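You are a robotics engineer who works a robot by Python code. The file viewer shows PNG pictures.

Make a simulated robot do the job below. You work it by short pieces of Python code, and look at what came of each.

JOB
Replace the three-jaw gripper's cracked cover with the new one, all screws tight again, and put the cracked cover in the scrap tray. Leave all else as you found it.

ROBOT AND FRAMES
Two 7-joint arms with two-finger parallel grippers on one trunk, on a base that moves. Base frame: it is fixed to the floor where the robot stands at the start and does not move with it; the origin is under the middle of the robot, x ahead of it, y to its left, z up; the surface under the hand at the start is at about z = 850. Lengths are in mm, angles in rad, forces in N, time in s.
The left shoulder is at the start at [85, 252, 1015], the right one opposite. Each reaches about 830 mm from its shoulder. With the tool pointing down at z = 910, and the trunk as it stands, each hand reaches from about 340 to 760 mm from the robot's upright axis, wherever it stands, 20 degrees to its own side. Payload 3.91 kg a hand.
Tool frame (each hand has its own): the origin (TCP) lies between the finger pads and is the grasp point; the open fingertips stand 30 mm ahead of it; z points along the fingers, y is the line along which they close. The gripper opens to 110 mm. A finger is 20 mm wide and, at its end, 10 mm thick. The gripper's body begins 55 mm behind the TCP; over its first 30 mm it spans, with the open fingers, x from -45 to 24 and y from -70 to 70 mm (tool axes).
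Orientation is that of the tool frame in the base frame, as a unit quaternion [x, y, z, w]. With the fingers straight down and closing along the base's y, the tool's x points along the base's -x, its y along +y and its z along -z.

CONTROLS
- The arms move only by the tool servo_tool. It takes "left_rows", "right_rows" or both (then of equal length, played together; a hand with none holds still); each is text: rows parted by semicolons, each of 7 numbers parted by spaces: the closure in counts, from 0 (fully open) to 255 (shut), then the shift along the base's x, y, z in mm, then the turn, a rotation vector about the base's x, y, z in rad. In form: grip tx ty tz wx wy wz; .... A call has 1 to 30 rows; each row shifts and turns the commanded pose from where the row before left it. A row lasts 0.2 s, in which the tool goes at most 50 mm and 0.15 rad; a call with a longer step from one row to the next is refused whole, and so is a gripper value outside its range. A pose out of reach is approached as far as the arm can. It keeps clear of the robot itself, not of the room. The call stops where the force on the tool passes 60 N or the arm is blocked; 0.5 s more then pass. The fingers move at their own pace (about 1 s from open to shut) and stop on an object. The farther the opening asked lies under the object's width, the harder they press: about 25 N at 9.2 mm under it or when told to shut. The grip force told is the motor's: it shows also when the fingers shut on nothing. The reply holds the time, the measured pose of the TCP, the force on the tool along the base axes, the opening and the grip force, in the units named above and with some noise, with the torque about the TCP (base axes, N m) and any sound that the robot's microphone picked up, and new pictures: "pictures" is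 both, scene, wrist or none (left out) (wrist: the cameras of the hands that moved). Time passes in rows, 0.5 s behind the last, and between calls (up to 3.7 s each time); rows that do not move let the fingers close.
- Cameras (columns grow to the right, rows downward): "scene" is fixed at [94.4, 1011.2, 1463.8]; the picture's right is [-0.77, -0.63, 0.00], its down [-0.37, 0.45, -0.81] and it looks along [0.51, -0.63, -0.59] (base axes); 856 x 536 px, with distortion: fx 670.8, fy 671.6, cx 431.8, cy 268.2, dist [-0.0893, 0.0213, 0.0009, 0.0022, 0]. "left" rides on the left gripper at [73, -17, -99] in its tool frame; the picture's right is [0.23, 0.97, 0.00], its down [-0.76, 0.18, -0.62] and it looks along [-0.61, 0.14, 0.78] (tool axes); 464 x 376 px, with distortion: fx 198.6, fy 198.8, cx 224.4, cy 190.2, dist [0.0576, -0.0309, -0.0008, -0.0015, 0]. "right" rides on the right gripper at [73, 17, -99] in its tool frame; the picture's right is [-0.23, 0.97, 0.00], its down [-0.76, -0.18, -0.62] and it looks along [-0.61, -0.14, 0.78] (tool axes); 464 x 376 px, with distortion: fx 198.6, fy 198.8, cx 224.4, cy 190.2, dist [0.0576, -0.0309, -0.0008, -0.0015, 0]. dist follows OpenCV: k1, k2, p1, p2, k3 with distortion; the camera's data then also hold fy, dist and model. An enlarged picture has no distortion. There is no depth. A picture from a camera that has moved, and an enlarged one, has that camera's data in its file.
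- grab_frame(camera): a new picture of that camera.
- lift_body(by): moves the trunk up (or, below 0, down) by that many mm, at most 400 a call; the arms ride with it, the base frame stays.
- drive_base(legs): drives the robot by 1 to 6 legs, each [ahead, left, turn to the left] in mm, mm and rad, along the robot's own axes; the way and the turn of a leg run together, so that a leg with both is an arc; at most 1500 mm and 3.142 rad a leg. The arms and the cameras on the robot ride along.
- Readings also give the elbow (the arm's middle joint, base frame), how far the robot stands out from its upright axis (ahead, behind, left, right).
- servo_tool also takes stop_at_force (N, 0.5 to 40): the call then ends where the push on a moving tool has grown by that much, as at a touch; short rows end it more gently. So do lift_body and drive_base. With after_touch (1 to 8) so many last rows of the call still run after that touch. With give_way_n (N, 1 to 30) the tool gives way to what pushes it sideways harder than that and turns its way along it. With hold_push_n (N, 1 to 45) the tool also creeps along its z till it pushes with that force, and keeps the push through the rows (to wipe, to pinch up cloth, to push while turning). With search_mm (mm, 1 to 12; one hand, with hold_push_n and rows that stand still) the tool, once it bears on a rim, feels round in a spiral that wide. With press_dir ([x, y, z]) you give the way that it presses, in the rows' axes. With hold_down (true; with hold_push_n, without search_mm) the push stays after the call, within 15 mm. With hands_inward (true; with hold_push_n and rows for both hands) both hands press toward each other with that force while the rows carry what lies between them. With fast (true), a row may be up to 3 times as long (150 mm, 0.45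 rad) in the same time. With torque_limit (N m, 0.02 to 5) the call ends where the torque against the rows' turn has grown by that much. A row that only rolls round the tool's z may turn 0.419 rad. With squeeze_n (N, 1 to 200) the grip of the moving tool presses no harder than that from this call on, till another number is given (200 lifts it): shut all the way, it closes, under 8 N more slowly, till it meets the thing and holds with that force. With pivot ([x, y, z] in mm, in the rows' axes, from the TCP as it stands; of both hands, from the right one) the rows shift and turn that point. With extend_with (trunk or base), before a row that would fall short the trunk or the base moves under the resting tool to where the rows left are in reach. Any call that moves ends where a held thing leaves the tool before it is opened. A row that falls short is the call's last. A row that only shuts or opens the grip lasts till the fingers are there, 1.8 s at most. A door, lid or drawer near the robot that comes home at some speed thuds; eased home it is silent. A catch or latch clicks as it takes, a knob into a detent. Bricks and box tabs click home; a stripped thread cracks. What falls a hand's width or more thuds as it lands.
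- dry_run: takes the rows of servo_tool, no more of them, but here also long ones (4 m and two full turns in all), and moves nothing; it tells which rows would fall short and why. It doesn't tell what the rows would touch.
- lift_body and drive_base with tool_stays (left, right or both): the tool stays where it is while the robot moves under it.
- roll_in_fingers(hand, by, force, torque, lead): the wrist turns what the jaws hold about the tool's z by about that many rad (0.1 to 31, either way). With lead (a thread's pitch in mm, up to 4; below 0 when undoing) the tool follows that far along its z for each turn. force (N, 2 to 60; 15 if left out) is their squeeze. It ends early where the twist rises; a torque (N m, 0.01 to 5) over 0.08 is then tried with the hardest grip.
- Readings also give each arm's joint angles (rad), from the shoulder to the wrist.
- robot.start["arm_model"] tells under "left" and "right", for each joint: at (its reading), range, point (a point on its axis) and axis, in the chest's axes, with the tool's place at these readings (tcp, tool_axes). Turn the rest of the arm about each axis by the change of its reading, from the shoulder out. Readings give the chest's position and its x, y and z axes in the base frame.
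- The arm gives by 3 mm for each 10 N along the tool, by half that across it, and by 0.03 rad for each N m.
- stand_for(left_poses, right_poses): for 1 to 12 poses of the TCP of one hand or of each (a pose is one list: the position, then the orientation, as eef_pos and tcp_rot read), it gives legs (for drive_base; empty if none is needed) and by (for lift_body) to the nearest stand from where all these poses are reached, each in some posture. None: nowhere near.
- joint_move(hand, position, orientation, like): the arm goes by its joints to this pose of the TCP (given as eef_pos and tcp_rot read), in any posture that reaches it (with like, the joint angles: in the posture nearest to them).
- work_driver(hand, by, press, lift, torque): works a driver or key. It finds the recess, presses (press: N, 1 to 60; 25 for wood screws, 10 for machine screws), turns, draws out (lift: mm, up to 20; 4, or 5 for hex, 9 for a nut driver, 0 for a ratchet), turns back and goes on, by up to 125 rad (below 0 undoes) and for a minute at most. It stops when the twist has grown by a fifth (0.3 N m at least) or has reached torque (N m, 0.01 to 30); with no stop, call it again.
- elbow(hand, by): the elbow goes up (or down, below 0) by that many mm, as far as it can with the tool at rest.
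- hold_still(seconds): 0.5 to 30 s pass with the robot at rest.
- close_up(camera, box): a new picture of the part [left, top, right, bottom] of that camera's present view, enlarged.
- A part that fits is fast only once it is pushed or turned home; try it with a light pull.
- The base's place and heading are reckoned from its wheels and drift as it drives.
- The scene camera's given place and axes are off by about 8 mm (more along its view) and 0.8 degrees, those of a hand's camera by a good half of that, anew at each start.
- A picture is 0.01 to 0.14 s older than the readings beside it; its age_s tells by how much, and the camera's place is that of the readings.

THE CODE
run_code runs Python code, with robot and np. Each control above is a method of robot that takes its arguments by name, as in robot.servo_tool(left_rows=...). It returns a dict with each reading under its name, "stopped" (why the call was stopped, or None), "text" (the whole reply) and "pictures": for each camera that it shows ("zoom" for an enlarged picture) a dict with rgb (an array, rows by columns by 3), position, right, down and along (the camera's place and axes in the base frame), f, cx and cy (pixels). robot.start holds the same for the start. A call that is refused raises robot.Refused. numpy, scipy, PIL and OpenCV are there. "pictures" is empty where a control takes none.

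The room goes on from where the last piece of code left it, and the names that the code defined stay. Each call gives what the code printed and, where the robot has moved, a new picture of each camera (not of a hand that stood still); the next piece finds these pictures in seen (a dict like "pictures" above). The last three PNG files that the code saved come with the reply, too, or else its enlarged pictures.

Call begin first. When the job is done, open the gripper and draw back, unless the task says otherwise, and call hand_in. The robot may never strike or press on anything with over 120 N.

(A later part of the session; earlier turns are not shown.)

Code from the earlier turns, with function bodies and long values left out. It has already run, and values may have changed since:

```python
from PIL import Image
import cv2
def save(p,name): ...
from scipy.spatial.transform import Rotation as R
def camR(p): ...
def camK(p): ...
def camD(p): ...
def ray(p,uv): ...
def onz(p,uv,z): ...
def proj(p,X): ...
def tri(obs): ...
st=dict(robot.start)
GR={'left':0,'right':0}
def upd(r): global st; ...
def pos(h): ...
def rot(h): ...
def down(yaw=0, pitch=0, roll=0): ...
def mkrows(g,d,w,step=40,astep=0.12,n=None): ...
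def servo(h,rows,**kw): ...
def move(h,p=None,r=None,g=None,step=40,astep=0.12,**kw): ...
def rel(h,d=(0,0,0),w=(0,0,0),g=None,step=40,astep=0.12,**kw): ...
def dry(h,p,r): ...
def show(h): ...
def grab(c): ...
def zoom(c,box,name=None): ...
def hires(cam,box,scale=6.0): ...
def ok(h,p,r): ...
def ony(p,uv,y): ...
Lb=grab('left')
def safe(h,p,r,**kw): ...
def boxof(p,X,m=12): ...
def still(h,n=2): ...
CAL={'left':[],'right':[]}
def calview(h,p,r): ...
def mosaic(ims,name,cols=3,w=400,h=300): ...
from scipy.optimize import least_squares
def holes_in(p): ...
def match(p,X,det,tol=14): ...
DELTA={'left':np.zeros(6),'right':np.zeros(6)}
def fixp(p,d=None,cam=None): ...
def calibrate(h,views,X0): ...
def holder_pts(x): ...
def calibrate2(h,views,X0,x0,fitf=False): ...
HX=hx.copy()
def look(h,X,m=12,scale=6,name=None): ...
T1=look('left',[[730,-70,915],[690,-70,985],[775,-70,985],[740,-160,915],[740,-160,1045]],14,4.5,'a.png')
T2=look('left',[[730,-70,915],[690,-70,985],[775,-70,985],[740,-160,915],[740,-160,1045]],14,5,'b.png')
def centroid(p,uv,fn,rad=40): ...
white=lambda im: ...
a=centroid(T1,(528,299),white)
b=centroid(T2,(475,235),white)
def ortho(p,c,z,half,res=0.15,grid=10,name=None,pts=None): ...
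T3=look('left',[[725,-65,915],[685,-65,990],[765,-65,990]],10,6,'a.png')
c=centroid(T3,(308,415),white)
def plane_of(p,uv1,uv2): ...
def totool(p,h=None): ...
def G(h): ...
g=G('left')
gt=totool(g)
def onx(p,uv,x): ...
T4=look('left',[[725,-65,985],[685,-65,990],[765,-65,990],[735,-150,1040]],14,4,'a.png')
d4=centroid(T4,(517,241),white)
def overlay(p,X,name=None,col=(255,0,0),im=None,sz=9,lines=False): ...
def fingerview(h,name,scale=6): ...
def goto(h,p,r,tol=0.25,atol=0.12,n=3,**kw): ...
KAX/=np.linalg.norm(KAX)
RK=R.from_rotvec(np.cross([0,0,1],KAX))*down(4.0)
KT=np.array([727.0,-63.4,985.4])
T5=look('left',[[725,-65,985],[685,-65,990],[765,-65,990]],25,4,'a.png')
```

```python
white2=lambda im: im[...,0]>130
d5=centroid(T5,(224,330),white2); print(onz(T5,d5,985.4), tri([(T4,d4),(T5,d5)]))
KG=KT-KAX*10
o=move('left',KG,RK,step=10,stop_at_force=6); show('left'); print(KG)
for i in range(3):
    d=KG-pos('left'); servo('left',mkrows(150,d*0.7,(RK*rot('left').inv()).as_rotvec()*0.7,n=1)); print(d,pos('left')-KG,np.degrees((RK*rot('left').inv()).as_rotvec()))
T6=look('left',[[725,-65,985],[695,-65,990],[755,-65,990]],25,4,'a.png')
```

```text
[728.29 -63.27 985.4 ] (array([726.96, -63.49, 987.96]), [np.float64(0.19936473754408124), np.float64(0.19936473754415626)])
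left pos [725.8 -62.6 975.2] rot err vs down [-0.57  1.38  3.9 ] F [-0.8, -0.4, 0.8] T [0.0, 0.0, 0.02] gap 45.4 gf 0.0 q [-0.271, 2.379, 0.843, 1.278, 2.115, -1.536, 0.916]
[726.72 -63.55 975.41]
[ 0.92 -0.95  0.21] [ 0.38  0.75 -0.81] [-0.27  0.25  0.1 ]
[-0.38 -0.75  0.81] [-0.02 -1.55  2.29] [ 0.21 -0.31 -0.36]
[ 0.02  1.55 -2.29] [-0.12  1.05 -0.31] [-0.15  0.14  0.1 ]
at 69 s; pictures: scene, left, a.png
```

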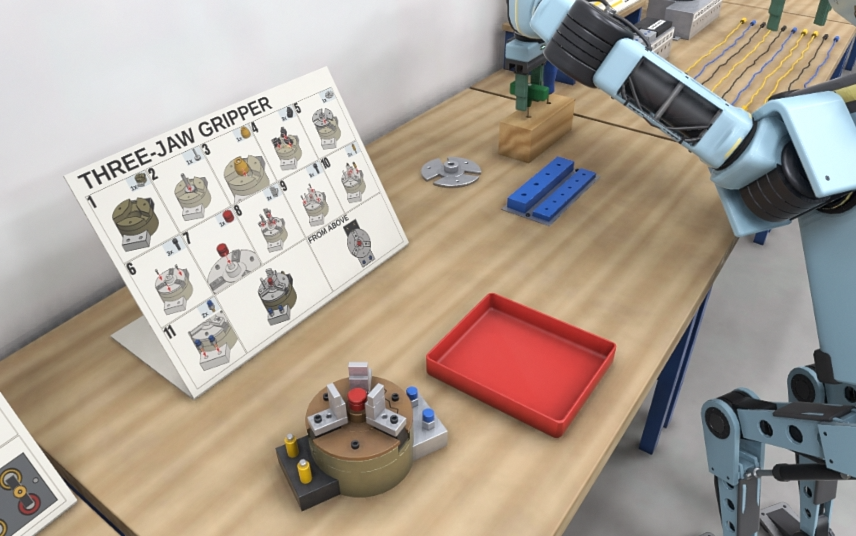

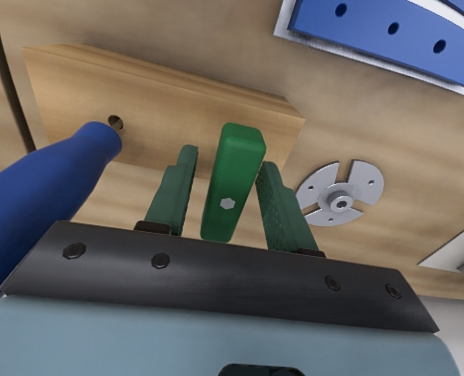

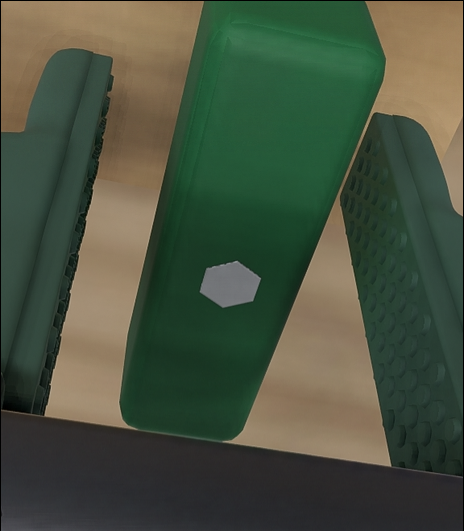

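```python
white3=lambda im: im[...,0]>90
d6=centroid(T6,(230,284),white3); 
for obs in ([(T4,d4),(T5,d5),(T6,d6)],[(T1,a),(T2,b),(T3,c),(T4,d4),(T5,d5),(T6,d6)]):
    X,e=tri(obs); print(X,np.round(e,2),rot('left').inv().apply(X-pos('left')))
print(onz(T6,d6,985.4))
for i in range(4):
    upd(robot.hold_still(seconds=0.5)); print(pos('left')-KG)
```

```text
[728.63 -62.79 983.83] [0.22 0.46 0.3 ] [-1.78 -0.53 -8.77]
[727.11 -63.31 985.59] [0.22 0.47 1.   0.67 0.97 0.31] [ -0.18  -0.96 -10.49]
[727.12 -62.99 985.4 ]
[-0.02  1.15 -0.41]
[-0.02  1.15 -0.41]
[-0.02  1.15 -0.41]
[-0.02  1.15 -0.41]
at 71 s; pictures: scene
```

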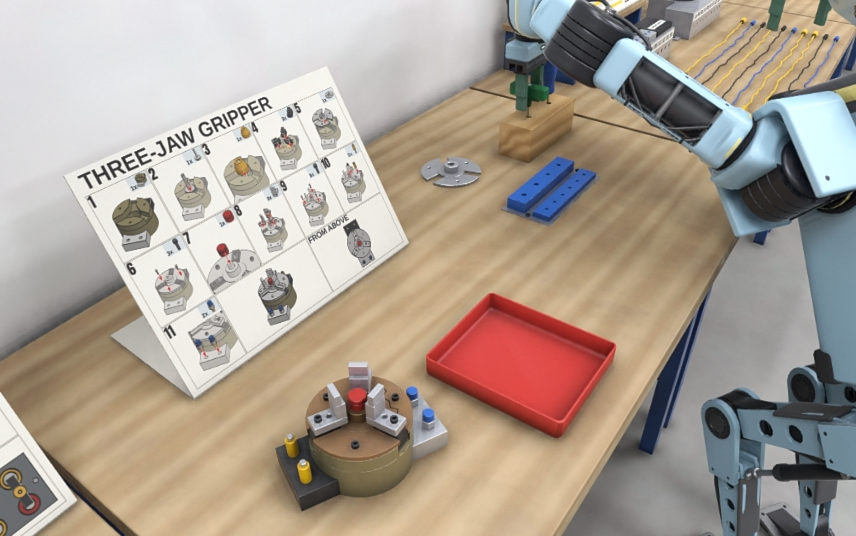

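```python
KGRASP=(pos('left'),rot('left'))
GR['left']=255
o=servo('left',['255 0 0 0 0 0 0']*2,squeeze_n=200); show('left')
o=rel('left',KAX*15,step=5,stop_at_force=12); show('left')
if not o['stopped']:
    o=rel('left',KAX*95,step=10); show('left')
Sk=zoom('scene',[470,0,600,120],'a.png')
```

```text
left pos [726.7 -62.4 975. ] rot err vs down [-0.69  1.49  3.9 ] F [-0.5, -0.2, 0.1] T [0.02, -0.06, -0.03] gap 21.6 gf 24.6 q [-0.272, 2.377, 0.841, 1.278, 2.115, -1.534, 0.916]
left pos [727.4 -63.2 988.7] rot err vs down [-0.69  1.49  3.9 ] F [0.4, -1.2, -0.9] T [-0.02, 0.01, -0.03] gap 21.6 gf 25.7 q [-0.257, 2.389, 0.846, 1.253, 2.126, -1.564, 0.906]
left pos [ 729.7  -60.9 1085.1] rot err vs down [-0.69  1.49  3.9 ] F [-0.2, -1.1, 0.0] T [0.03, 0.01, 0.01] gap 21.6 gf 24.2 q [-0.19, 2.506, 0.883, 0.99, 2.185, -1.777, 0.801]
at 75 s; pictures: scene, left, a.png
```

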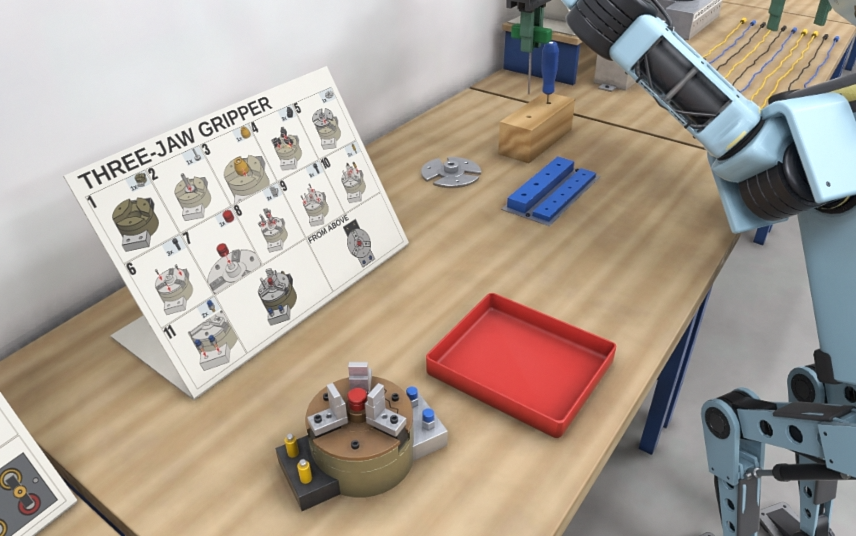

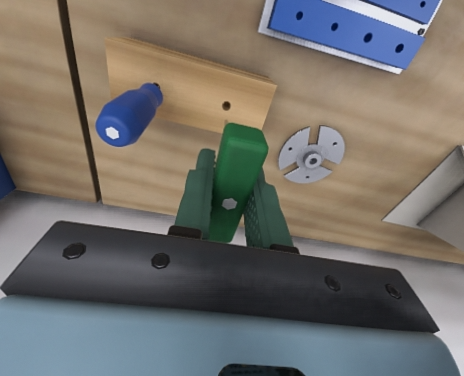

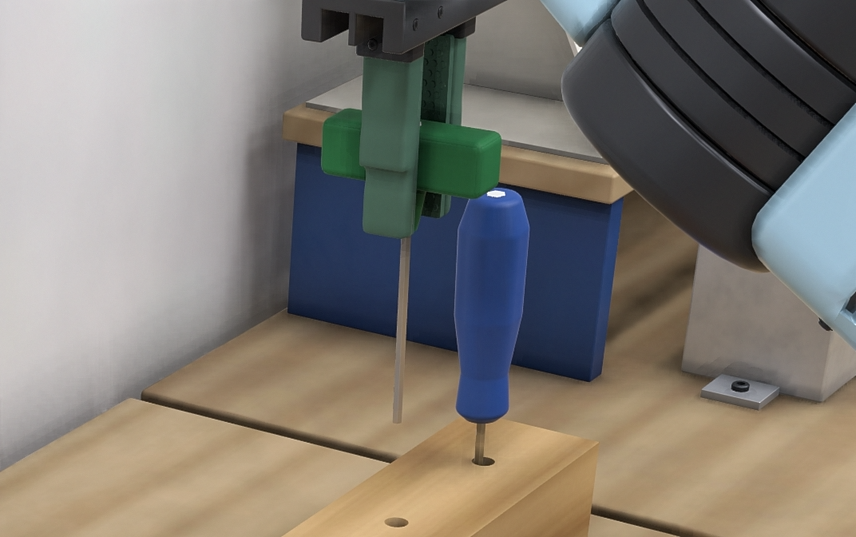

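```python
Lb['cam']='left'; Lbf=fixp(Lb)
print('edge',onz(Lbf,(240,0),850),onz(Lbf,(262,248),850))
KOUT=(pos('left'),rot('left'))
def base(): return np.array(st['robot x, y, heading'],float)
def rob2w(v):
    b=base(); c,s=np.cos(b[2]),np.sin(b[2]); return np.array([b[0]+c*v[0]-s*v[1],b[1]+s*v[0]+c*v[1],v[2]])
def drive_to(x,y,th=None,**kw):
    b=base(); legs=[]
    if th is not None and abs(th-b[2])>0.01: legs.append([0,0,th-b[2]]); b[2]=th
    c,s=np.cos(b[2]),np.sin(b[2]); dx,dy=x-b[0],y-b[1]
    if np.hypot(dx,dy)>1: legs.append([c*dx+s*dy,-s*dx+c*dy,0])
    r=upd(robot.drive_base(legs=legs,**kw)); print(base()); return r
move('left',pos('left')+[0,0,50])
p=rob2w([400,380,1135]); o=safe('left',p,down(-30)); show('left')
if o is not None:
    drive_to(20,525,0.07); show('left'); show('right')
```

```text
edge [242.6  589.06 850.  ] [272.43  90.11 850.  ]
left pos [ 552.7   23.3 1137.3] rot err vs down [  0.12   0.23 -29.66] F [-0.6, -0.2, -0.7] T [-0.02, 0.0, 0.0] gap 21.6 gf 25.7 q [0.421, 2.182, 0.74, 1.737, 2.286, -1.883, 0.583]
[ 25.9  526.6    0.05]
left pos [ 406.   922.6 1137.4] rot err vs down [0.11 0.11 3.32] F [0.4, 0.6, -1.2] T [-0.01, 0.02, 0.04] gap 21.6 gf 25.0 q [0.421, 2.182, 0.74, 1.737, 2.285, -1.883, 0.583]
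right pos [ 481.4  449.3 1120.6] rot err vs down [0.   0.11 2.75] F [0.9, -0.3, -0.1] T [-0.02, 0.03, 0.02] gap 109.9 gf 0.0 q [2.806, 0.44, -1.492, 1.583, -0.972, 1.883, -1.874]
at 86 s; pictures: scene, right, left
```

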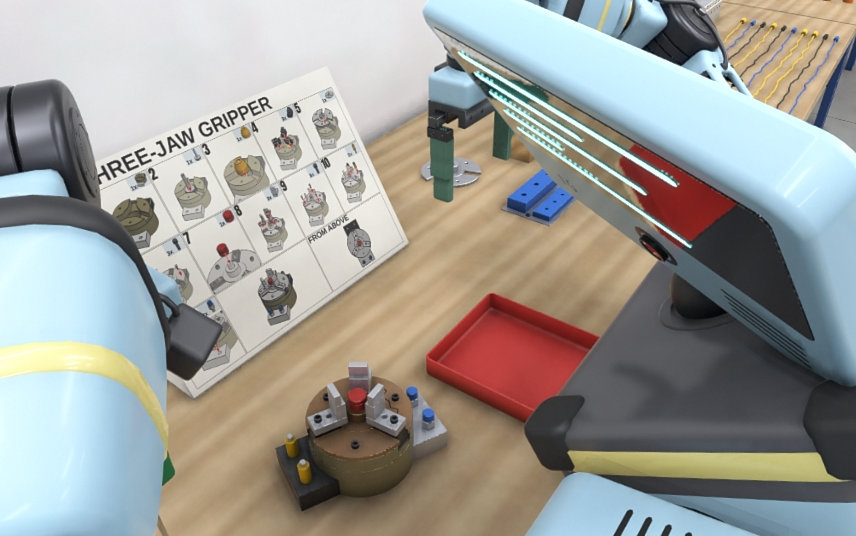

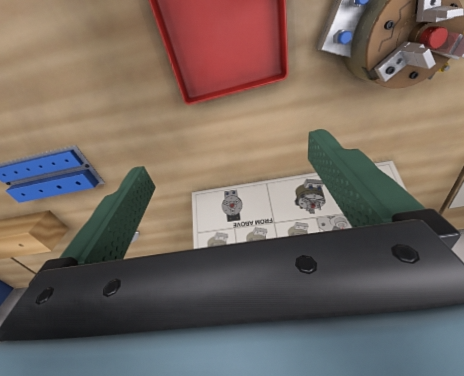

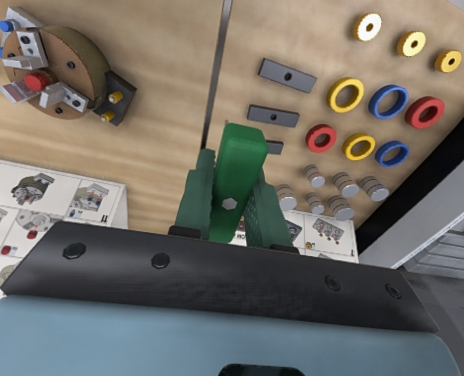

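```python
AM=robot.start['arm_model']
def chest(): return np.array(st['chest position'],float),np.array(st['chest axes'],float).T
def fk(h,q,ch=None,pts=False):
    m=AM[h]; Rm=np.eye(3); t=np.zeros(3); P=[]
    for i in range(7):
        p=np.array(m['point'][i]);a=np.array(m['axis'][i]);a=a/np.linalg.norm(a)
        P.append(Rm@p+t)
        Ri=R.from_rotvec(a*(q[i]-m['at'][i])).as_matrix()
        t=Rm@(p-Ri@p)+t; Rm=Rm@Ri
    cp,cR=ch or chest()
    X=cR@(Rm@np.array(m['tcp'])+t)+cp; Rt=cR@Rm@np.array(m['tool_axes']).T
    if pts: return X,Rt,np.array(P)@cR.T+cp
    return X,Rt
for h in('left','right'):
    X,Rt=fk(h,st[h+'_joint angles']); print(X-pos(h),np.degrees((R.from_matrix(Rt)*rot(h).inv()).as_rotvec()))
def iks(h,p,r,ch=None,n=30,seed=0):
    rg=np.array(AM[h]['range']);rs=np.random.RandomState(seed);out=[]
    for k in range(n):
        q0=rs.uniform(rg[:,0],rg[:,1])
        def f(q):
            X,Rt=fk(h,q,ch); return np.r_[(X-p)/100,R.from_matrix(Rt@r.as_matrix().T).as_rotvec()]
        s=least_squares(f,q0,bounds=(rg[:,0],rg[:,1]),max_nfev=40)
        if s.cost<1e-7: out.append(s.x)
    return out
def quat7(p,r): return [float(v) for v in np.r_[p,r.as_quat()]]
for yaws in ([0],[0,60],[0,60,-60]):
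    RP=[quat7([464,682,960],down(y)) for y in yaws]+[quat7([464,682,1020],down(30)),quat7([571,-23,900],down(0)),quat7([560,127,900],down(0))]
    print(robot.stand_for(right_poses=RP,left_poses=[quat7([464,682,1050],down(0))])['text'])
for p,r in [([464,682,1020],down(0)),([464,682,1020],down(45)),([560,127,950],down(0)),([571,-23,920],down(0))]:
    print(dry('right',p,r))
```

```text
[ 1.15  1.13 -0.67] [-0.12  0.04  0.14]
[ 0.43  0.69 -0.29] [-0.01  0.11 -0.02]
legs: [[0.0, 0.0, 0.262]]
by: 0.0
legs: [[0.0, 0.0, 0.262]]
by: 0.0
legs: [[0.0, 0.0, 0.262]]
by: 0.0
every row is in reach
every row is in reach
every row is in reach
right hand would fall short: row 6 (row 6: joint 7 at its end (1 is at the shoulder); short by 10.0 mm and 0.0 rad; another posture of the arm reaches the last pose; with extend_with the robot looks for a place from which the rows are in reach)
at 86 s; pictures: scene
```

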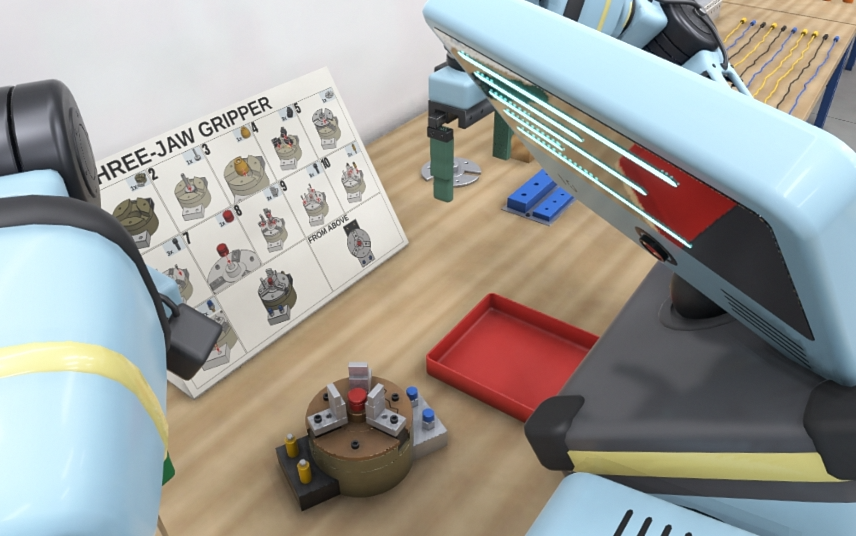

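```python
print(st['left_elbow'])
safe('left',rob2w([430,280,1110]),down(3))
drive_to(50,540,0.30); show('left'); show('right'); print(st['left_elbow'],st['right_elbow'])
for p,r in [([464,682,1020],down(0)),([464,682,960],down(60)),([464,682,960],down(120)),([464,682,960],down(-60)),([560,127,950],down(0)),([571,-23,900],down(0)),([571,-23,900],down(-30)),([785,110,890],down(0))]:
    print(p,dry('right',p,r))
```

```text
[145.4, 1043.3, 1215.1]
[ 54.3 538.4   0.3]
left pos [ 380.9  932.4 1108.5] rot err vs down [-0.12  0.12 17.14] F [0.6, 0.1, 0.4] T [0.01, 0.02, 0.01] gap 21.6 gf 24.8 q [0.284, 2.382, 0.798, 1.794, 2.386, -1.656, 0.721]
right pos [ 510.5  575.6 1122.3] rot err vs down [ 0.    0.12 16.91] F [0.6, -0.6, -1.1] T [-0.04, 0.04, 0.06] gap 109.9 gf 0.0 q [2.806, 0.442, -1.492, 1.583, -0.972, 1.883, -1.874]
[91.2, 1041.0, 1252.1] [481.3, 286.9, 1203.6]
[464, 682, 1020] every row is in reach
[464, 682, 960] every row is in reach
[464, 682, 960] right hand would fall short: row 6 (row 6: joint 6, 7 at its end (1 is at the shoulder); short by 34.0 mm and 0.332 rad; another posture of the arm reaches the last pose; with extend_with the robot looks for a place from which the rows are in reach)
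[464, 682, 960] every row is in reach
[560, 127, 950] every row is in reach
[571, -23, 900] right hand would fall short: row 7 (row 7: joint 7 at its end (1 is at the shoulder); short by 32.0 mm and 0.017 rad; another posture of the arm reaches the last pose; with extend_with the robot looks for a place from which the rows are in reach)
[571, -23, 900] every row is in reach
[785, 110, 890] right hand would fall short: row 6 (row 6: joint 7 at its end (1 is at the shoulder); short by 25.0 mm and 0.017 rad; another posture of the arm reaches the last pose; with extend_with the robot looks for a place from which the rows are in reach)
at 89 s; pictures: scene, right, left
```

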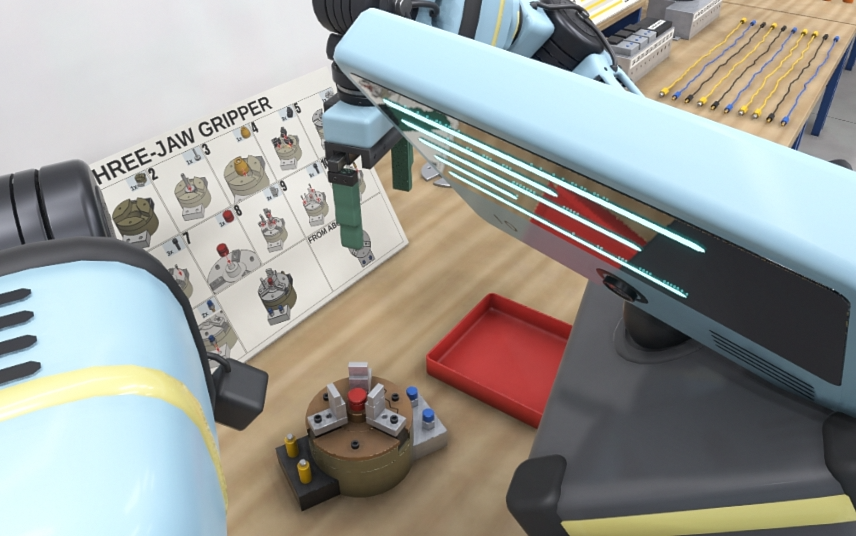

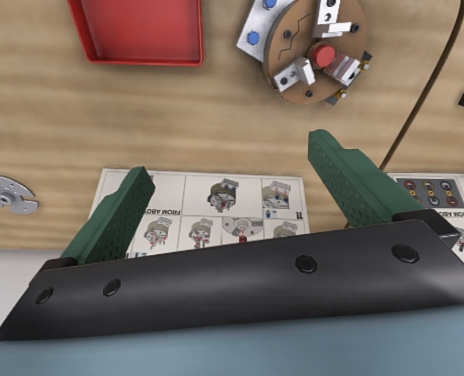

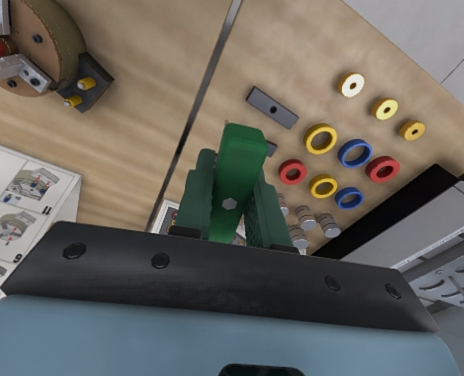

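```python
HOLES=holder_pts(HX)
safe('right',[560,300,1100],down(-10)); 
for p,r in [([590,50,1040],down(-10,0)),([590,50,980],down(-10,0)),([590,50,990],down(-50,0)),([590,50,990],down(-90,0)),([580,50,1000],down(-135,0)),([570,50,1000],down(-180,0)),([570,50,1000],down(-220,0)),([580,60,990],down(-130,-18)),([580,80,990],down(-70,-18)),([560,50,990],down(-20,-20)),([600,50,1000],down(-20,12)),([590,50,940],down(-40,0))]:
    calview('right',p,r); print(st['right_joint angles'])
mosaic([c['rgb'] for c in CAL['right']],'a.png',4,250,200)
```

```text
NOT MOVED right hand would fall short: row 3 (row 3: joint 1, 6 at its end (1 is at the shoulder); short by 40.0 mm and 0.07 rad; another posture of the arm reaches the last pose; with extend_with the robot looks for a place from which the rows are in reach)
NOT MOVED right hand would fall short: row 4, 5, 6 (row 4: joint 1, 6 at its end (1 is at the shoulder); short by 85.0 mm and 0.07 rad; another posture of the arm reaches the last pose; with extend_with the robot looks for a place from which the rows are in reach)
[2.806, 0.442, -1.492, 1.583, -0.972, 1.883, -1.874]
NOT MOVED right hand would fall short: row 4, 5, 6 (row 4: joint 1, 6 at its end (1 is at the shoulder); short by 12.0 mm and 0.017 rad; another posture of the arm reaches the last pose; with extend_with the robot looks for a place from which the rows are in reach)
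[2.806, 0.442, -1.492, 1.583, -0.972, 1.883, -1.874]
NOT MOVED right hand would fall short: row 4, 5, 6 (row 4: joint 1, 6 at its end (1 is at the shoulder); short by 28.0 mm and 0.052 rad; another posture of the arm reaches the last pose; with extend_with the robot looks for a place from which the rows are in reach)
[2.806, 0.442, -1.492, 1.583, -0.972, 1.883, -1.874]
NOT MOVED right hand would fall short: row 5, 6, 7 (row 5: joint 1, 6 at its end (1 is at the shoulder); short by 49.0 mm and 0.175 rad; another posture of the arm reaches the last pose; with extend_with the robot looks for a place from which the rows are in reach)
[2.806, 0.442, -1.492, 1.583, -0.972, 1.883, -1.874]
NOT MOVED right hand would fall short: row 6, 7, 8, 9 (row 6: joint 1, 6 at its end (1 is at the shoulder); short by 48.0 mm and 0.227 rad; another posture of the arm reaches the last pose; with extend_with the robot looks for a place from which the rows are in reach)
[2.806, 0.442, -1.492, 1.583, -0.972, 1.883, -1.874]
NOT MOVED right hand would fall short: row 4, 5, 6, 7, 8, 9, 10 (row 4: joint 6, 7 at its end (1 is at the shoulder); short by 32.0 mm and 0.157 rad; another posture of the arm reaches the last pose; with extend_with the robot looks for a place from which the rows are in reach)
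[2.806, 0.442, -1.492, 1.583, -0.972, 1.883, -1.874]
NOT MOVED right hand would fall short: row 4, 5, 6, 7, 8 (row 4: joint 6, 7 at its end (1 is at the shoulder); short by 49.0 mm and 0.209 rad; another posture of the arm reaches the last pose; with extend_with the robot looks for a place from which the rows are in reach)
[2.806, 0.442, -1.492, 1.583, -0.972, 1.883, -1.874]
NOT MOVED right hand would fall short: row 5, 6, 7, 8, 9 (row 5: joint 1, 6 at its end (1 is at the shoulder); short by 57.0 mm and 0.279 rad; another posture of the arm reaches the last pose; with extend_with the robot looks for a place from which the rows are in reach)
[2.806, 0.442, -1.492, 1.583, -0.972, 1.883, -1.874]
NOT MOVED right hand would fall short: row 4, 5, 6 (row 4: joint 1, 6 at its end (1 is at the shoulder); short by 42.0 mm and 0.122 rad; another posture of the arm reaches the last pose; with extend_with the robot looks for a place from which the rows are in reach)
[2.806, 0.442, -1.492, 1.583, -0.972, 1.883, -1.874]
NOT MOVED right hand would fall short: row 5 (row 5: joint 1, 6 at its end (1 is at the shoulder); short by 68.0 mm and 0.087 rad; another posture of the arm reaches the last pose; with extend_with the robot looks for a place from which the rows are in reach)
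[2.806, 0.442, -1.492, 1.583, -0.972, 1.883, -1.874]
NOT MOVED right hand would fall short: row 4, 5, 6 (row 4: joint 1, 6 at its end (1 is at the shoulder); short by 63.0 mm and 0.07 rad; another posture of the arm reaches the last pose; with extend_with the robot looks for a place from which the rows are in reach)
[2.806, 0.442, -1.492, 1.583, -0.972, 1.883, -1.874]
1 [588.3  48.7 937.8] [157.   7. 323. 209.]
[2.553, 1.662, -1.567, 1.628, -1.585, 1.944, -2.187]
at 93 s; pictures: scene, right, a.png
```

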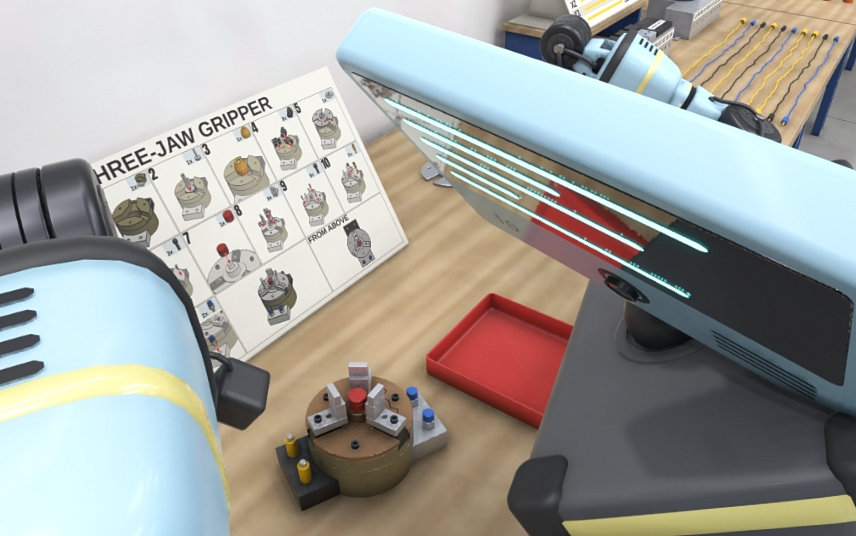

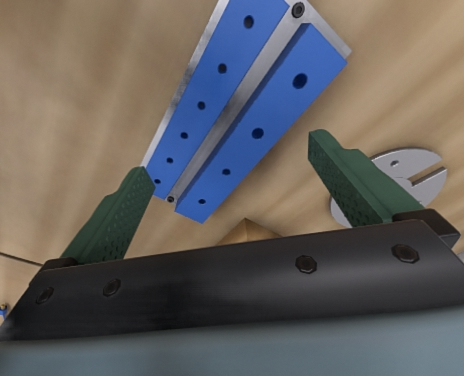

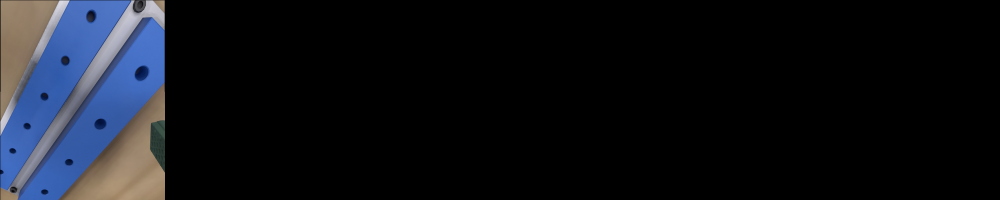

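```python
print(chest())
r=upd(robot.lift_body(by=100)); print(chest()); show('right'); show('left'); print(st['stands out'],st['right_elbow'],st['left_elbow'])
def margins(h,p,r,ch=None,n=40):
    rg=np.array(AM[h]['range']); S=iks(h,np.array(p,float),r,ch,n)
    S.sort(key=lambda q:-np.min(np.minimum(q-rg[:,0],rg[:,1]-q)[:6]))
    for q in S[:5]: print('   ',q,np.min(np.minimum(q-rg[:,0],rg[:,1]-q)[:6]).round(2),fk(h,q,ch,True)[2][3])
for p in ([464,682,980],[565,50,920]):
    print(p); margins('right',p,down(0))
```

```text
(array([ 116.4,  557.6, 1027.1]), array([[ 0.78, -0.29,  0.55],
       [ 0.24,  0.96,  0.17],
       [-0.57,  0.  ,  0.82]]))
(array([ 101.2,  555. , 1120.3]), array([[ 0.84, -0.29,  0.46],
       [ 0.26,  0.96,  0.14],
       [-0.48,  0.  ,  0.87]]))
right pos [ 589.5   49.9 1037.9] rot err vs down [ -0.12   0.   -39.99] F [0.0, 0.0, 0.6] T [-0.02, -0.01, -0.02] gap 109.9 gf 0.0 q [1.562, 1.628, -0.737, 1.576, -1.541, 1.894, -2.182]
left pos [ 379.8  932.2 1208.8] rot err vs down [ 0.    0.   17.02] F [-0.5, -1.2, -1.0] T [-0.01, 0.03, -0.04] gap 21.6 gf 24.5 q [0.199, 2.456, 0.712, 1.728, 2.429, -1.62, 0.642]
[481.0, 299.0, 529.0, 678.0] [301.3, 2.4, 1128.5] [85.2, 1019.1, 1359.3]
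[464, 682, 980]
    [ 2.47  0.18 -1.83  1.75  1.93 -1.33  1.77] 0.49 [ 496.9   381.46 1232.14]
    [ 2.29  0.21 -1.63  1.75  1.78 -1.52  1.83] 0.49 [ 513.42  377.5  1180.58]
    [ 2.29  0.21 -1.63  1.75 -1.37  1.52 -1.31] 0.49 [ 513.61  377.51 1179.67]
    [ 2.23  0.21 -1.57  1.75  1.73 -1.58  1.84] 0.43 [ 516.73  377.96 1162.59]
    [ 2.6   0.13 -1.97  1.75 -1.08  1.2  -1.43] 0.37 [ 478.58  389.46 1267.28]
[565, 50, 920]
    [ 0.99  1.87 -0.76  1.74  1.8  -1.29  0.25] 0.7 [ 270.39    4.13 1189.6 ]
    [ 0.83  1.93 -0.68  1.74  1.87 -1.2   0.23] 0.64 [ 276.01   11.93 1211.5 ]
    [ 2.62  0.22  2.01  1.74 -2.1  -0.99 -1.37] 0.34 [ 487.73  305.18 1265.39]
    [ 0.36  2.24 -0.62  1.74  2.32 -0.85 -0.01] 0.33 [ 321.     74.   1297.37]
    [2.69 0.25 2.06 1.74 0.96 0.93 1.82] 0.28 [ 478.92  292.93 1279.73]
at 95 s; pictures: scene, right, left
```

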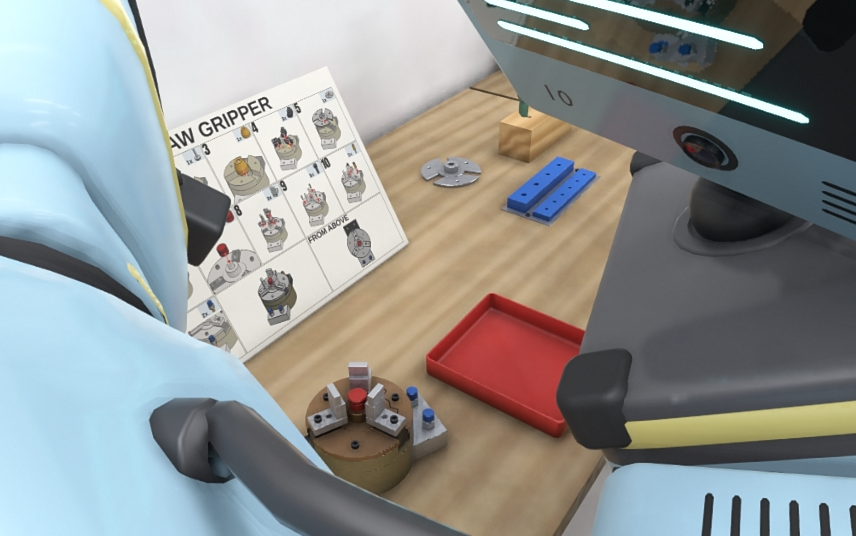

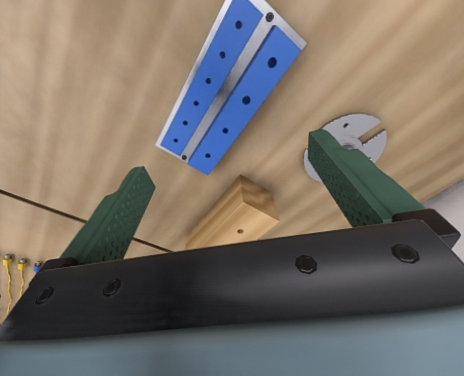

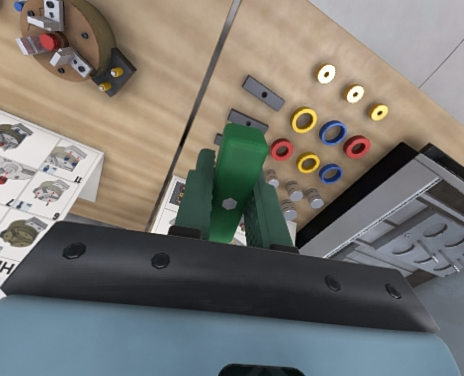

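```python
class Halt(Exception): pass
def must(h,p,r,**kw):
    t=dry(h,p,r)
    if not t.startswith('every'): raise Halt(t)
    o=move(h,p,r,**kw)
    if o['stopped']: raise Halt(o['stopped'])
    return o
must('left',[370,920,1080],down(17)); print(st['left_elbow'],st['left_joint angles'])
CAL['right']=[]
for p,r in [([590,50,1040],down(-10,0)),([590,50,980],down(-10,0)),([590,50,990],down(-50,0)),([590,50,990],down(-90,0)),([580,50,1000],down(-135,0)),([570,50,1000],down(-180,0)),([570,50,1000],down(-220,0)),([580,60,990],down(-130,-18)),([580,80,990],down(-70,-18)),([560,50,990],down(-20,-20)),([600,50,1000],down(-20,12)),([590,50,940],down(-40,0))]:
    calview('right',p,r); print(st['right_joint angles'])
```

```text
[99.0, 1061.6, 1312.7] [0.037, 2.302, 0.728, 2.059, 2.197, -1.381, 0.855]
1 [ 589.7   50.7 1040.1] [157.  37. 301. 157.]
[1.546, 1.632, -0.714, 1.58, -1.536, 1.897, -2.704]
2 [587.9  48.8 979.9] [146.  43. 315. 179.]
[1.447, 1.7, -0.846, 1.63, -1.489, 1.663, -2.707]
3 [591.   49.9 990.3] [173.   5. 295. 184.]
[1.426, 1.686, -0.787, 1.614, -1.489, 1.703, -2.007]
4 [590.9  50.6 988.8] [162.  11. 273. 187.]
[1.389, 1.689, -0.759, 1.623, -1.491, 1.698, -1.3]
5 [ 578.5   50.3 1000.1] [143.  27. 304. 162.]
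[1.358, 1.742, -0.731, 1.658, -1.447, 1.684, -0.524]
6 [ 570.3   51.  1001.8] [135.  33. 305. 148.]
[1.363, 1.777, -0.757, 1.688, -1.421, 1.663, 0.278]
7 [569.   49.6 998.7] [148.  12. 280. 177.]
[1.37, 1.777, -0.771, 1.688, -1.426, 1.66, 0.969]
8 [580.8  59.1 991.7] [122. -26. 306. 137.]
[1.99, 1.536, -1.297, 1.637, -1.717, 2.03, -0.525]
9 [579.5  79.1 988.2] [182.  -5. 273. 166.]
[2.149, 1.665, -1.429, 1.927, -1.824, 1.82, -1.424]
10 [561.1  49.6 990.4] [153.  -1. 323. 156.]
[2.164, 1.902, -1.417, 1.993, -1.737, 1.525, -2.421]
11 [ 598.8   51.2 1000.7] [157.  53. 305. 190.]
[2.105, 1.51, -1.367, 1.384, -1.501, 1.983, -2.592]
12 [590.   49.3 939.6] [158.   7. 323. 209.]
[1.99, 1.672, -1.438, 1.634, -1.553, 1.618, -2.18]
at 128 s; pictures: scene, right, left, 371_zoom.png, 372_zoom.png, 373_zoom.png
```

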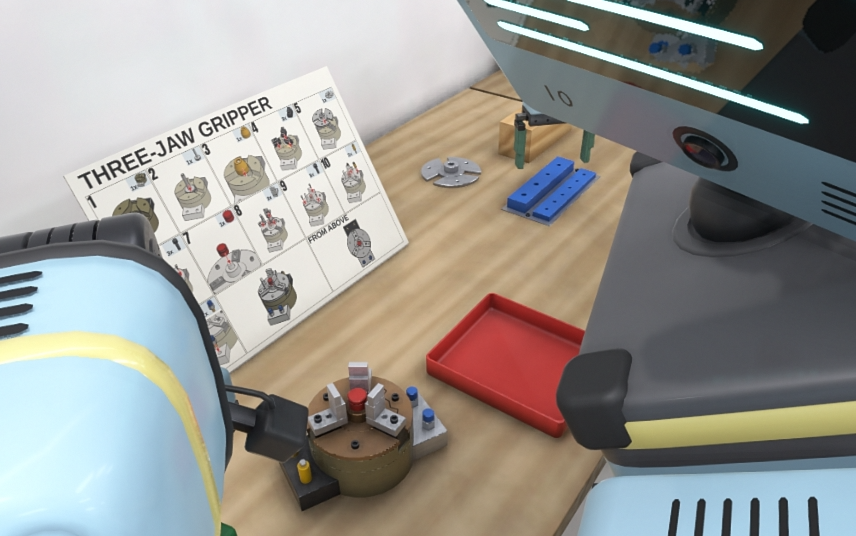

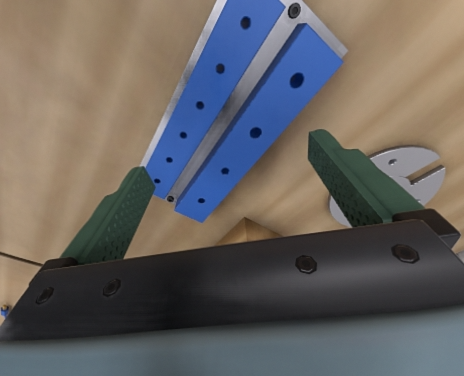

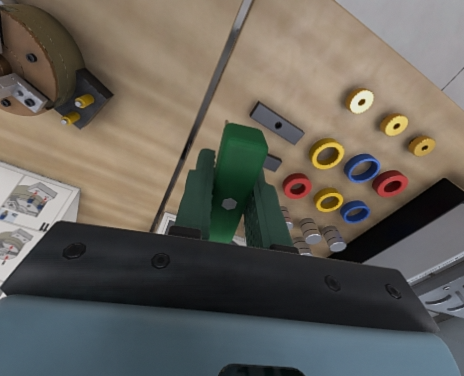

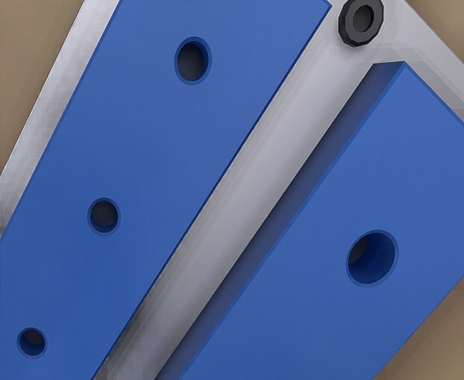

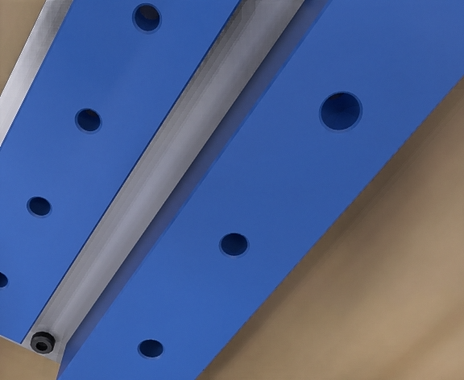

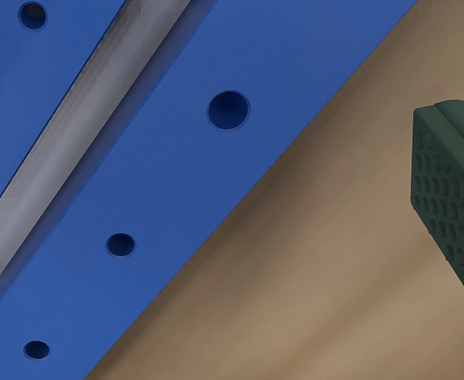

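```python
DELTA['right'],HXR=calibrate2('right',CAL['right'],HOLES,HX)
HOLES=holder_pts(HXR)
def pnp_shift(p,X):
    o=match(p,X,holes_in(p)); ids=list(o)
    def f(t):
        q=dict(p);q['position']=p['position']+t; return (proj(q,X[ids])-np.array([o[i][:2] for i in ids])).ravel()
    s=least_squares(f,np.zeros(3)); return s.x
cmd=np.zeros(3);p0=pos('right')
for d in [(0,0,0),(2,0,0),(2,0,0),(-1,0,0),(-1,0,0),(-2,0,0),(0,2,0),(0,-1,0),(0,-1,0),(0,0,2),(0,0,-1),(0,0,-1),(0,0,0.3),(0,0,-0.3)]:
    servo('right',mkrows(0,d,(0,0,0),n=1)+['0 0 0 0 0 0 0']*2); cmd+=d
    H=look('right',HOLES[[2,3,4,7,8]],12,3.5); t=pnp_shift(H,HOLES)
    print(d,'cmd',cmd,'meas',pos('right')-p0,'cam-meas',t,'rot',np.degrees((rot('right')*down(-40).inv()).as_rotvec()))
Image.fromarray(np.zeros((8,8,3),np.uint8)).save('a.png')
```

```text
delta [ 0.13 -1.02  8.83] [ 0.17  0.07 -0.3 ] tool frame [-4.59 -0.96  7.55] sd tool [0.28 0.47 0.8 ] [0.06 0.21 0.23] cost 79.15108754239314 301 f -4.243676340552571e-08 9.999778420490096e-06
[[-0.01  0.34 -0.37 -0.12  0.04 -0.08]
 [-0.48  0.23 -0.07 -0.1  -0.19 -0.15]
 [ 0.02 -0.3   0.12  0.13 -0.05  0.08]
 [ 0.28  0.01 -0.26 -0.    0.16  0.03]
 [ 0.32 -0.03 -0.28  0.04  0.12  0.06]
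 [ 0.2  -0.1   0.07  0.01  0.09  0.07]
 [-0.11  0.09  0.76 -0.12  0.02 -0.08]
 [-0.22  0.09  0.06 -0.01 -0.14  0.03]
 [-0.06 -0.35  0.26  0.08 -0.01 -0.03]
 [-0.25  0.15 -0.13 -0.02 -0.05 -0.07]
 [-0.21 -0.23  0.03  0.14 -0.12  0.01]
 [ 0.51  0.09 -0.18 -0.02  0.14  0.11]]
[559.64  41.96 862.62   0.05  47.98   2.56   9.93] 3.149841610244967
(0, 0, 0) cmd [0. 0. 0.] meas [0.1 0.  0.1] cam-meas [0.87 0.55 0.07] rot [ 0.29  0.14 -0.24]
(2, 0, 0) cmd [2. 0. 0.] meas [2.1 0.3 0.1] cam-meas [ 0.3  -0.2   1.67] rot [ 0.29  0.14 -0.24]
(2, 0, 0) cmd [4. 0. 0.] meas [4.  0.5 1.4] cam-meas [-0.06 -0.92 -0.86] rot [ 0.29  0.14 -0.24]
(-1, 0, 0) cmd [3. 0. 0.] meas [3.9 0.6 1.4] cam-meas [-0.07 -0.85 -0.88] rot [ 0.29  0.14 -0.24]
(-1, 0, 0) cmd [2. 0. 0.] meas [ 1.6  0.7 -0.6] cam-meas [-0.44 -1.33 -0.5 ] rot [ 0.29  0.14 -0.24]
(-2, 0, 0) cmd [0. 0. 0.] meas [ 0.1 -0.2  1. ] cam-meas [-0.23 -0.32  0.22] rot [ 0.29  0.14 -0.24]
(0, 2, 0) cmd [0. 2. 0.] meas [ 1.7  1.9 -0.5] cam-meas [ 1.14  0.02 -1.29] rot [ 0.29  0.14 -0.24]
(0, -1, 0) cmd [0. 1. 0.] meas [-1.   2.1 -0.8] cam-meas [-0.24 -0.67 -0.47] rot [ 0.29  0.14 -0.24]
(0, -1, 0) cmd [0. 0. 0.] meas [ 1.4  1.1 -0.1] cam-meas [-0.19 -0.68 -0.62] rot [ 0.29  0.14 -0.24]
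(0, 0, 2) cmd [0. 0. 2.] meas [0.5 0.6 2.3] cam-meas [0.96 0.65 0.09] rot [ 0.29  0.14 -0.24]
(0, 0, -1) cmd [0. 0. 1.] meas [0.5 0.  0.6] cam-meas [ 0.69 -0.88 -0.25] rot [ 0.29  0.14 -0.24]
(0, 0, -1) cmd [0. 0. 0.] meas [ 0.1  0.2 -0.9] cam-meas [-0.94 -0.21  0.46] rot [ 0.29  0.14 -0.24]
(0, 0, 0.3) cmd [0.  0.  0.3] meas [ 0.2  0.3 -0.9] cam-meas [-0.92 -0.2   0.43] rot [ 0.29  0.14 -0.24]
(0, 0, -0.3) cmd [0. 0. 0.] meas [ 0.2  0.2 -0.9] cam-meas [-0.93 -0.21  0.45] rot [ 0.29  0.14 -0.24]
at 138 s; pictures: scene, a.png
```

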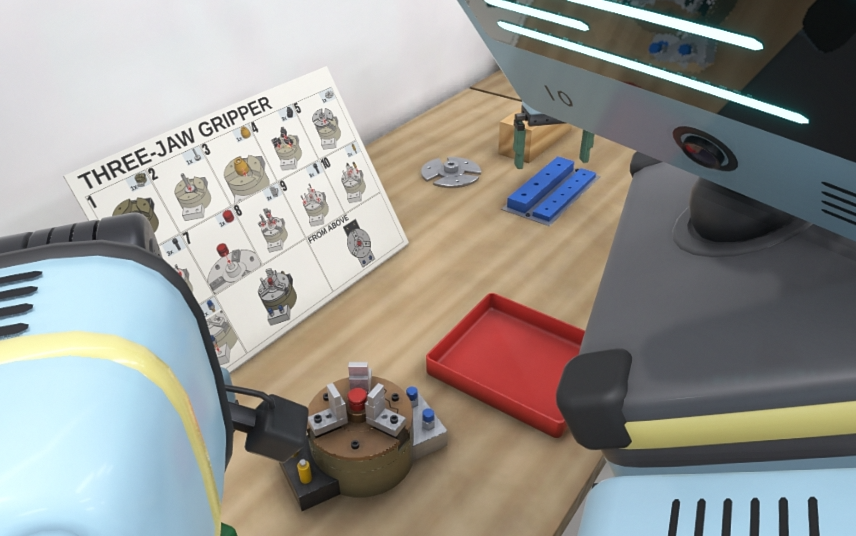

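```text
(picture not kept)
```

```python
def tiny(): Image.fromarray(np.zeros((8,8,3),np.uint8)).save('a.png')
def pnp_full(p,X):
    o=match(p,X,holes_in(p)); ids=list(o)
    def f(t):
        q=dict(p);q['position']=p['position']+t[:3]; M=camR(p)@R.from_rotvec(t[3:]).as_matrix().T; q['right'],q['down'],q['along']=M
        return (proj(q,X[ids])-np.array([o[i][:2] for i in ids])).ravel()
    return least_squares(f,np.zeros(6)).x
cmd=np.zeros(3);p0=pos('right');H0=None
for d in [(0,0,0),(1,0,0),(1,0,0),(1,0,0),(1,0,0),(-1,0,0),(-1,0,0),(-2,0,0),(0,.5,0),(0,.5,0),(0,.5,0),(0,-1.5,0),(0,0,5),(0,0,-5)]:
    servo('right',mkrows(0,d,(0,0,0),n=1)+['0 0 0 0 0 0 0']*2); cmd+=d
    H=look('right',HOLES[[2,3,4,7,8]],12,3.5)
    if H0 is None: H0=H; t0=pnp_shift(H0,HOLES)
    Hq=dict(H)
    for k in ['position','right','down','along']: Hq[k]=H0[k]
    t=pnp_shift(Hq,HOLES)-t0
    print('cmd',cmd,'meas',pos('right')-p0,'camrep',H['position']-H0['position'],'seen',t,'camrot',np.degrees(R.from_matrix(camR(H).T@camR(H0)).as_rotvec()),st['right_joint angles'])
tiny()
```

```text
cmd [0. 0. 0.] meas [0. 0. 0.] camrep [0. 0. 0.] seen [0. 0. 0.] camrot [0. 0. 0.] [1.981, 1.669, -1.431, 1.63, -1.553, 1.616, -2.18]
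cmd [1. 0. 0.] meas [1.1 1.3 1. ] camrep [-0.4   0.51  0.5 ] seen [0.83 0.66 0.05] camrot [0.06 0.02 0.1 ] [1.981, 1.665, -1.429, 1.628, -1.553, 1.616, -2.18]
cmd [2. 0. 0.] meas [2.6 2.1 1. ] camrep [1.28 0.8  0.79] seen [ 2.28  0.57 -0.01] camrot [ 0.01  0.13 -0.  ] [1.979, 1.662, -1.429, 1.623, -1.555, 1.618, -2.182]
cmd [3. 0. 0.] meas [2.5 2.1 0.9] camrep [1.18 0.8  0.79] seen [2.19 0.54 0.01] camrot [ 0.01  0.13 -0.01] [1.979, 1.662, -1.429, 1.623, -1.555, 1.618, -2.182]
cmd [4. 0. 0.] meas [ 5.3  1.  -1. ] camrep [3.49 0.8  0.5 ] seen [ 3.7   0.98 -0.44] camrot [-0.    0.03 -0.04] [1.979, 1.656, -1.429, 1.618, -1.555, 1.616, -2.182]
cmd [3. 0. 0.] meas [ 3.   0.4 -0.4] camrep [2.41 0.9  1.11] seen [ 2.98  0.48 -0.33] camrot [-0.02 -0.07  0.05] [1.977, 1.66, -1.428, 1.62, -1.555, 1.616, -2.182]
cmd [2. 0. 0.] meas [ 3.1  0.5 -0.6] camrep [ 1.4  -0.18  0.89] seen [ 2.13 -0.16 -0.39] camrot [0.09 0.07 0.1 ] [1.977, 1.662, -1.428, 1.621, -1.553, 1.616, -2.183]
cmd [0. 0. 0.] meas [ 0.   0.4 -0.4] camrep [-0.4 -0.6 -0.6] seen [-0.67  0.13 -0.4 ] camrot [0.   0.06 0.06] [1.976, 1.67, -1.428, 1.634, -1.553, 1.614, -2.18]
cmd [0.  0.5 0. ] meas [ 0.   0.3 -0.4] camrep [-0.41 -0.7  -0.6 ] seen [-0.7  0.1 -0.4] camrot [0.   0.07 0.06] [1.976, 1.67, -1.428, 1.634, -1.553, 1.614, -2.18]
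cmd [0. 1. 0.] meas [ 1.5  0.9 -0.6] camrep [-1.    0.41  0.1 ] seen [-0.19  0.61 -0.91] camrot [0.05 0.   0.02] [1.974, 1.669, -1.428, 1.632, -1.553, 1.614, -2.178]
cmd [0.  1.5 0. ] meas [ 1.5  0.9 -0.4] camrep [-1.1   0.41  0.2 ] seen [-0.19  0.59 -0.8 ] camrot [ 0.05 -0.02  0.02] [1.976, 1.669, -1.428, 1.634, -1.553, 1.614, -2.178]
cmd [0. 0. 0.] meas [ 1.5  0.9 -0.4] camrep [-1.1   0.41  0.2 ] seen [-0.21  0.56 -0.81] camrot [ 0.05 -0.02  0.02] [1.976, 1.669, -1.428, 1.634, -1.553, 1.614, -2.178]
cmd [0. 0. 5.] meas [0.9 0.9 4.8] camrep [0.4 0.1 4.4] seen [-0.02  0.58  4.37] camrot [ 0.05 -0.01 -0.05] [1.979, 1.669, -1.417, 1.632, -1.553, 1.628, -2.178]
cmd [0. 0. 0.] meas [-0.6  0.8 -0.2] camrep [-2.21  0.69 -0.1 ] seen [-0.87  1.43 -0.99] camrot [-0.02  0.03 -0.06] [1.97, 1.67, -1.424, 1.637, -1.552, 1.613, -2.175]
at 147 s; pictures: scene, a.png
```

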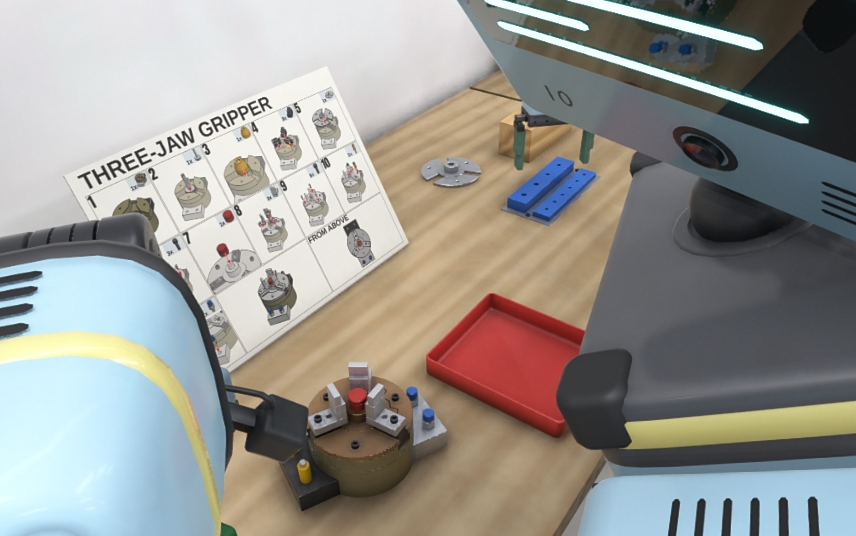

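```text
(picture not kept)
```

```python
def nominal(h):
    Ps=[];Rs=[]
    for v in CAL[h]:
        M=v['tq'].inv().as_matrix(); Ps.append(M@(v['raw']['position']-v['tp']))
        Rm=np.array([v['raw'][k] for k in('right','down','along')]); Rs.append(R.from_matrix(M@Rm.T))
    return np.mean(Ps,0),R.concatenate(Rs).mean(),np.std(Ps,0)
NOM={}
for h in('left','right'):
    p_,r_,s_=nominal(h); print(h,p_,s_,r_.as_matrix().T*1000); NOM[h]=(p_,r_)
must('right',[500,200,960],down(-40))
FP=[]
for g in (0,60,120,170,215):
    rel('right',g=g); still('right',4); gap=st['right_finger_gap']
    gg=G('right')
    for s in(-1,1):
        X=pos('right')+rot('right').apply([[10,s*gap/2,30],[-10,s*gap/2,30]])
        c=proj(gg,X).mean(0); z=zoom('right',[c[0]-38,c[1]-31,c[0]+39,c[1]+32]); z['gap']=gap;z['s']=s;FP.append(z)
mosaic([z['rgb'] for z in FP[0::2]+FP[1::2]],'a.png',5,232,190); print([z['gap'] for z in FP])
```

```text
left [ 73.21 -16.66 -98.7 ] [0.7  0.51 0.78] [[ 226.96  973.9    -0.56]
 [-761.89  177.19 -623.  ]
 [-606.65  141.82  782.22]]
right [ 73.86  16.35 -99.56] [0.73 1.11 0.8 ] [[-226.02  974.12    0.64]
 [-762.   -176.39 -623.09]
 [-606.85 -141.32  782.15]]
[109.9, 109.9, 84.2, 84.2, 57.9, 57.9, 37.1, 37.1, 17.2, 17.2]
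at 157 s; pictures: scene, right, a.png
```

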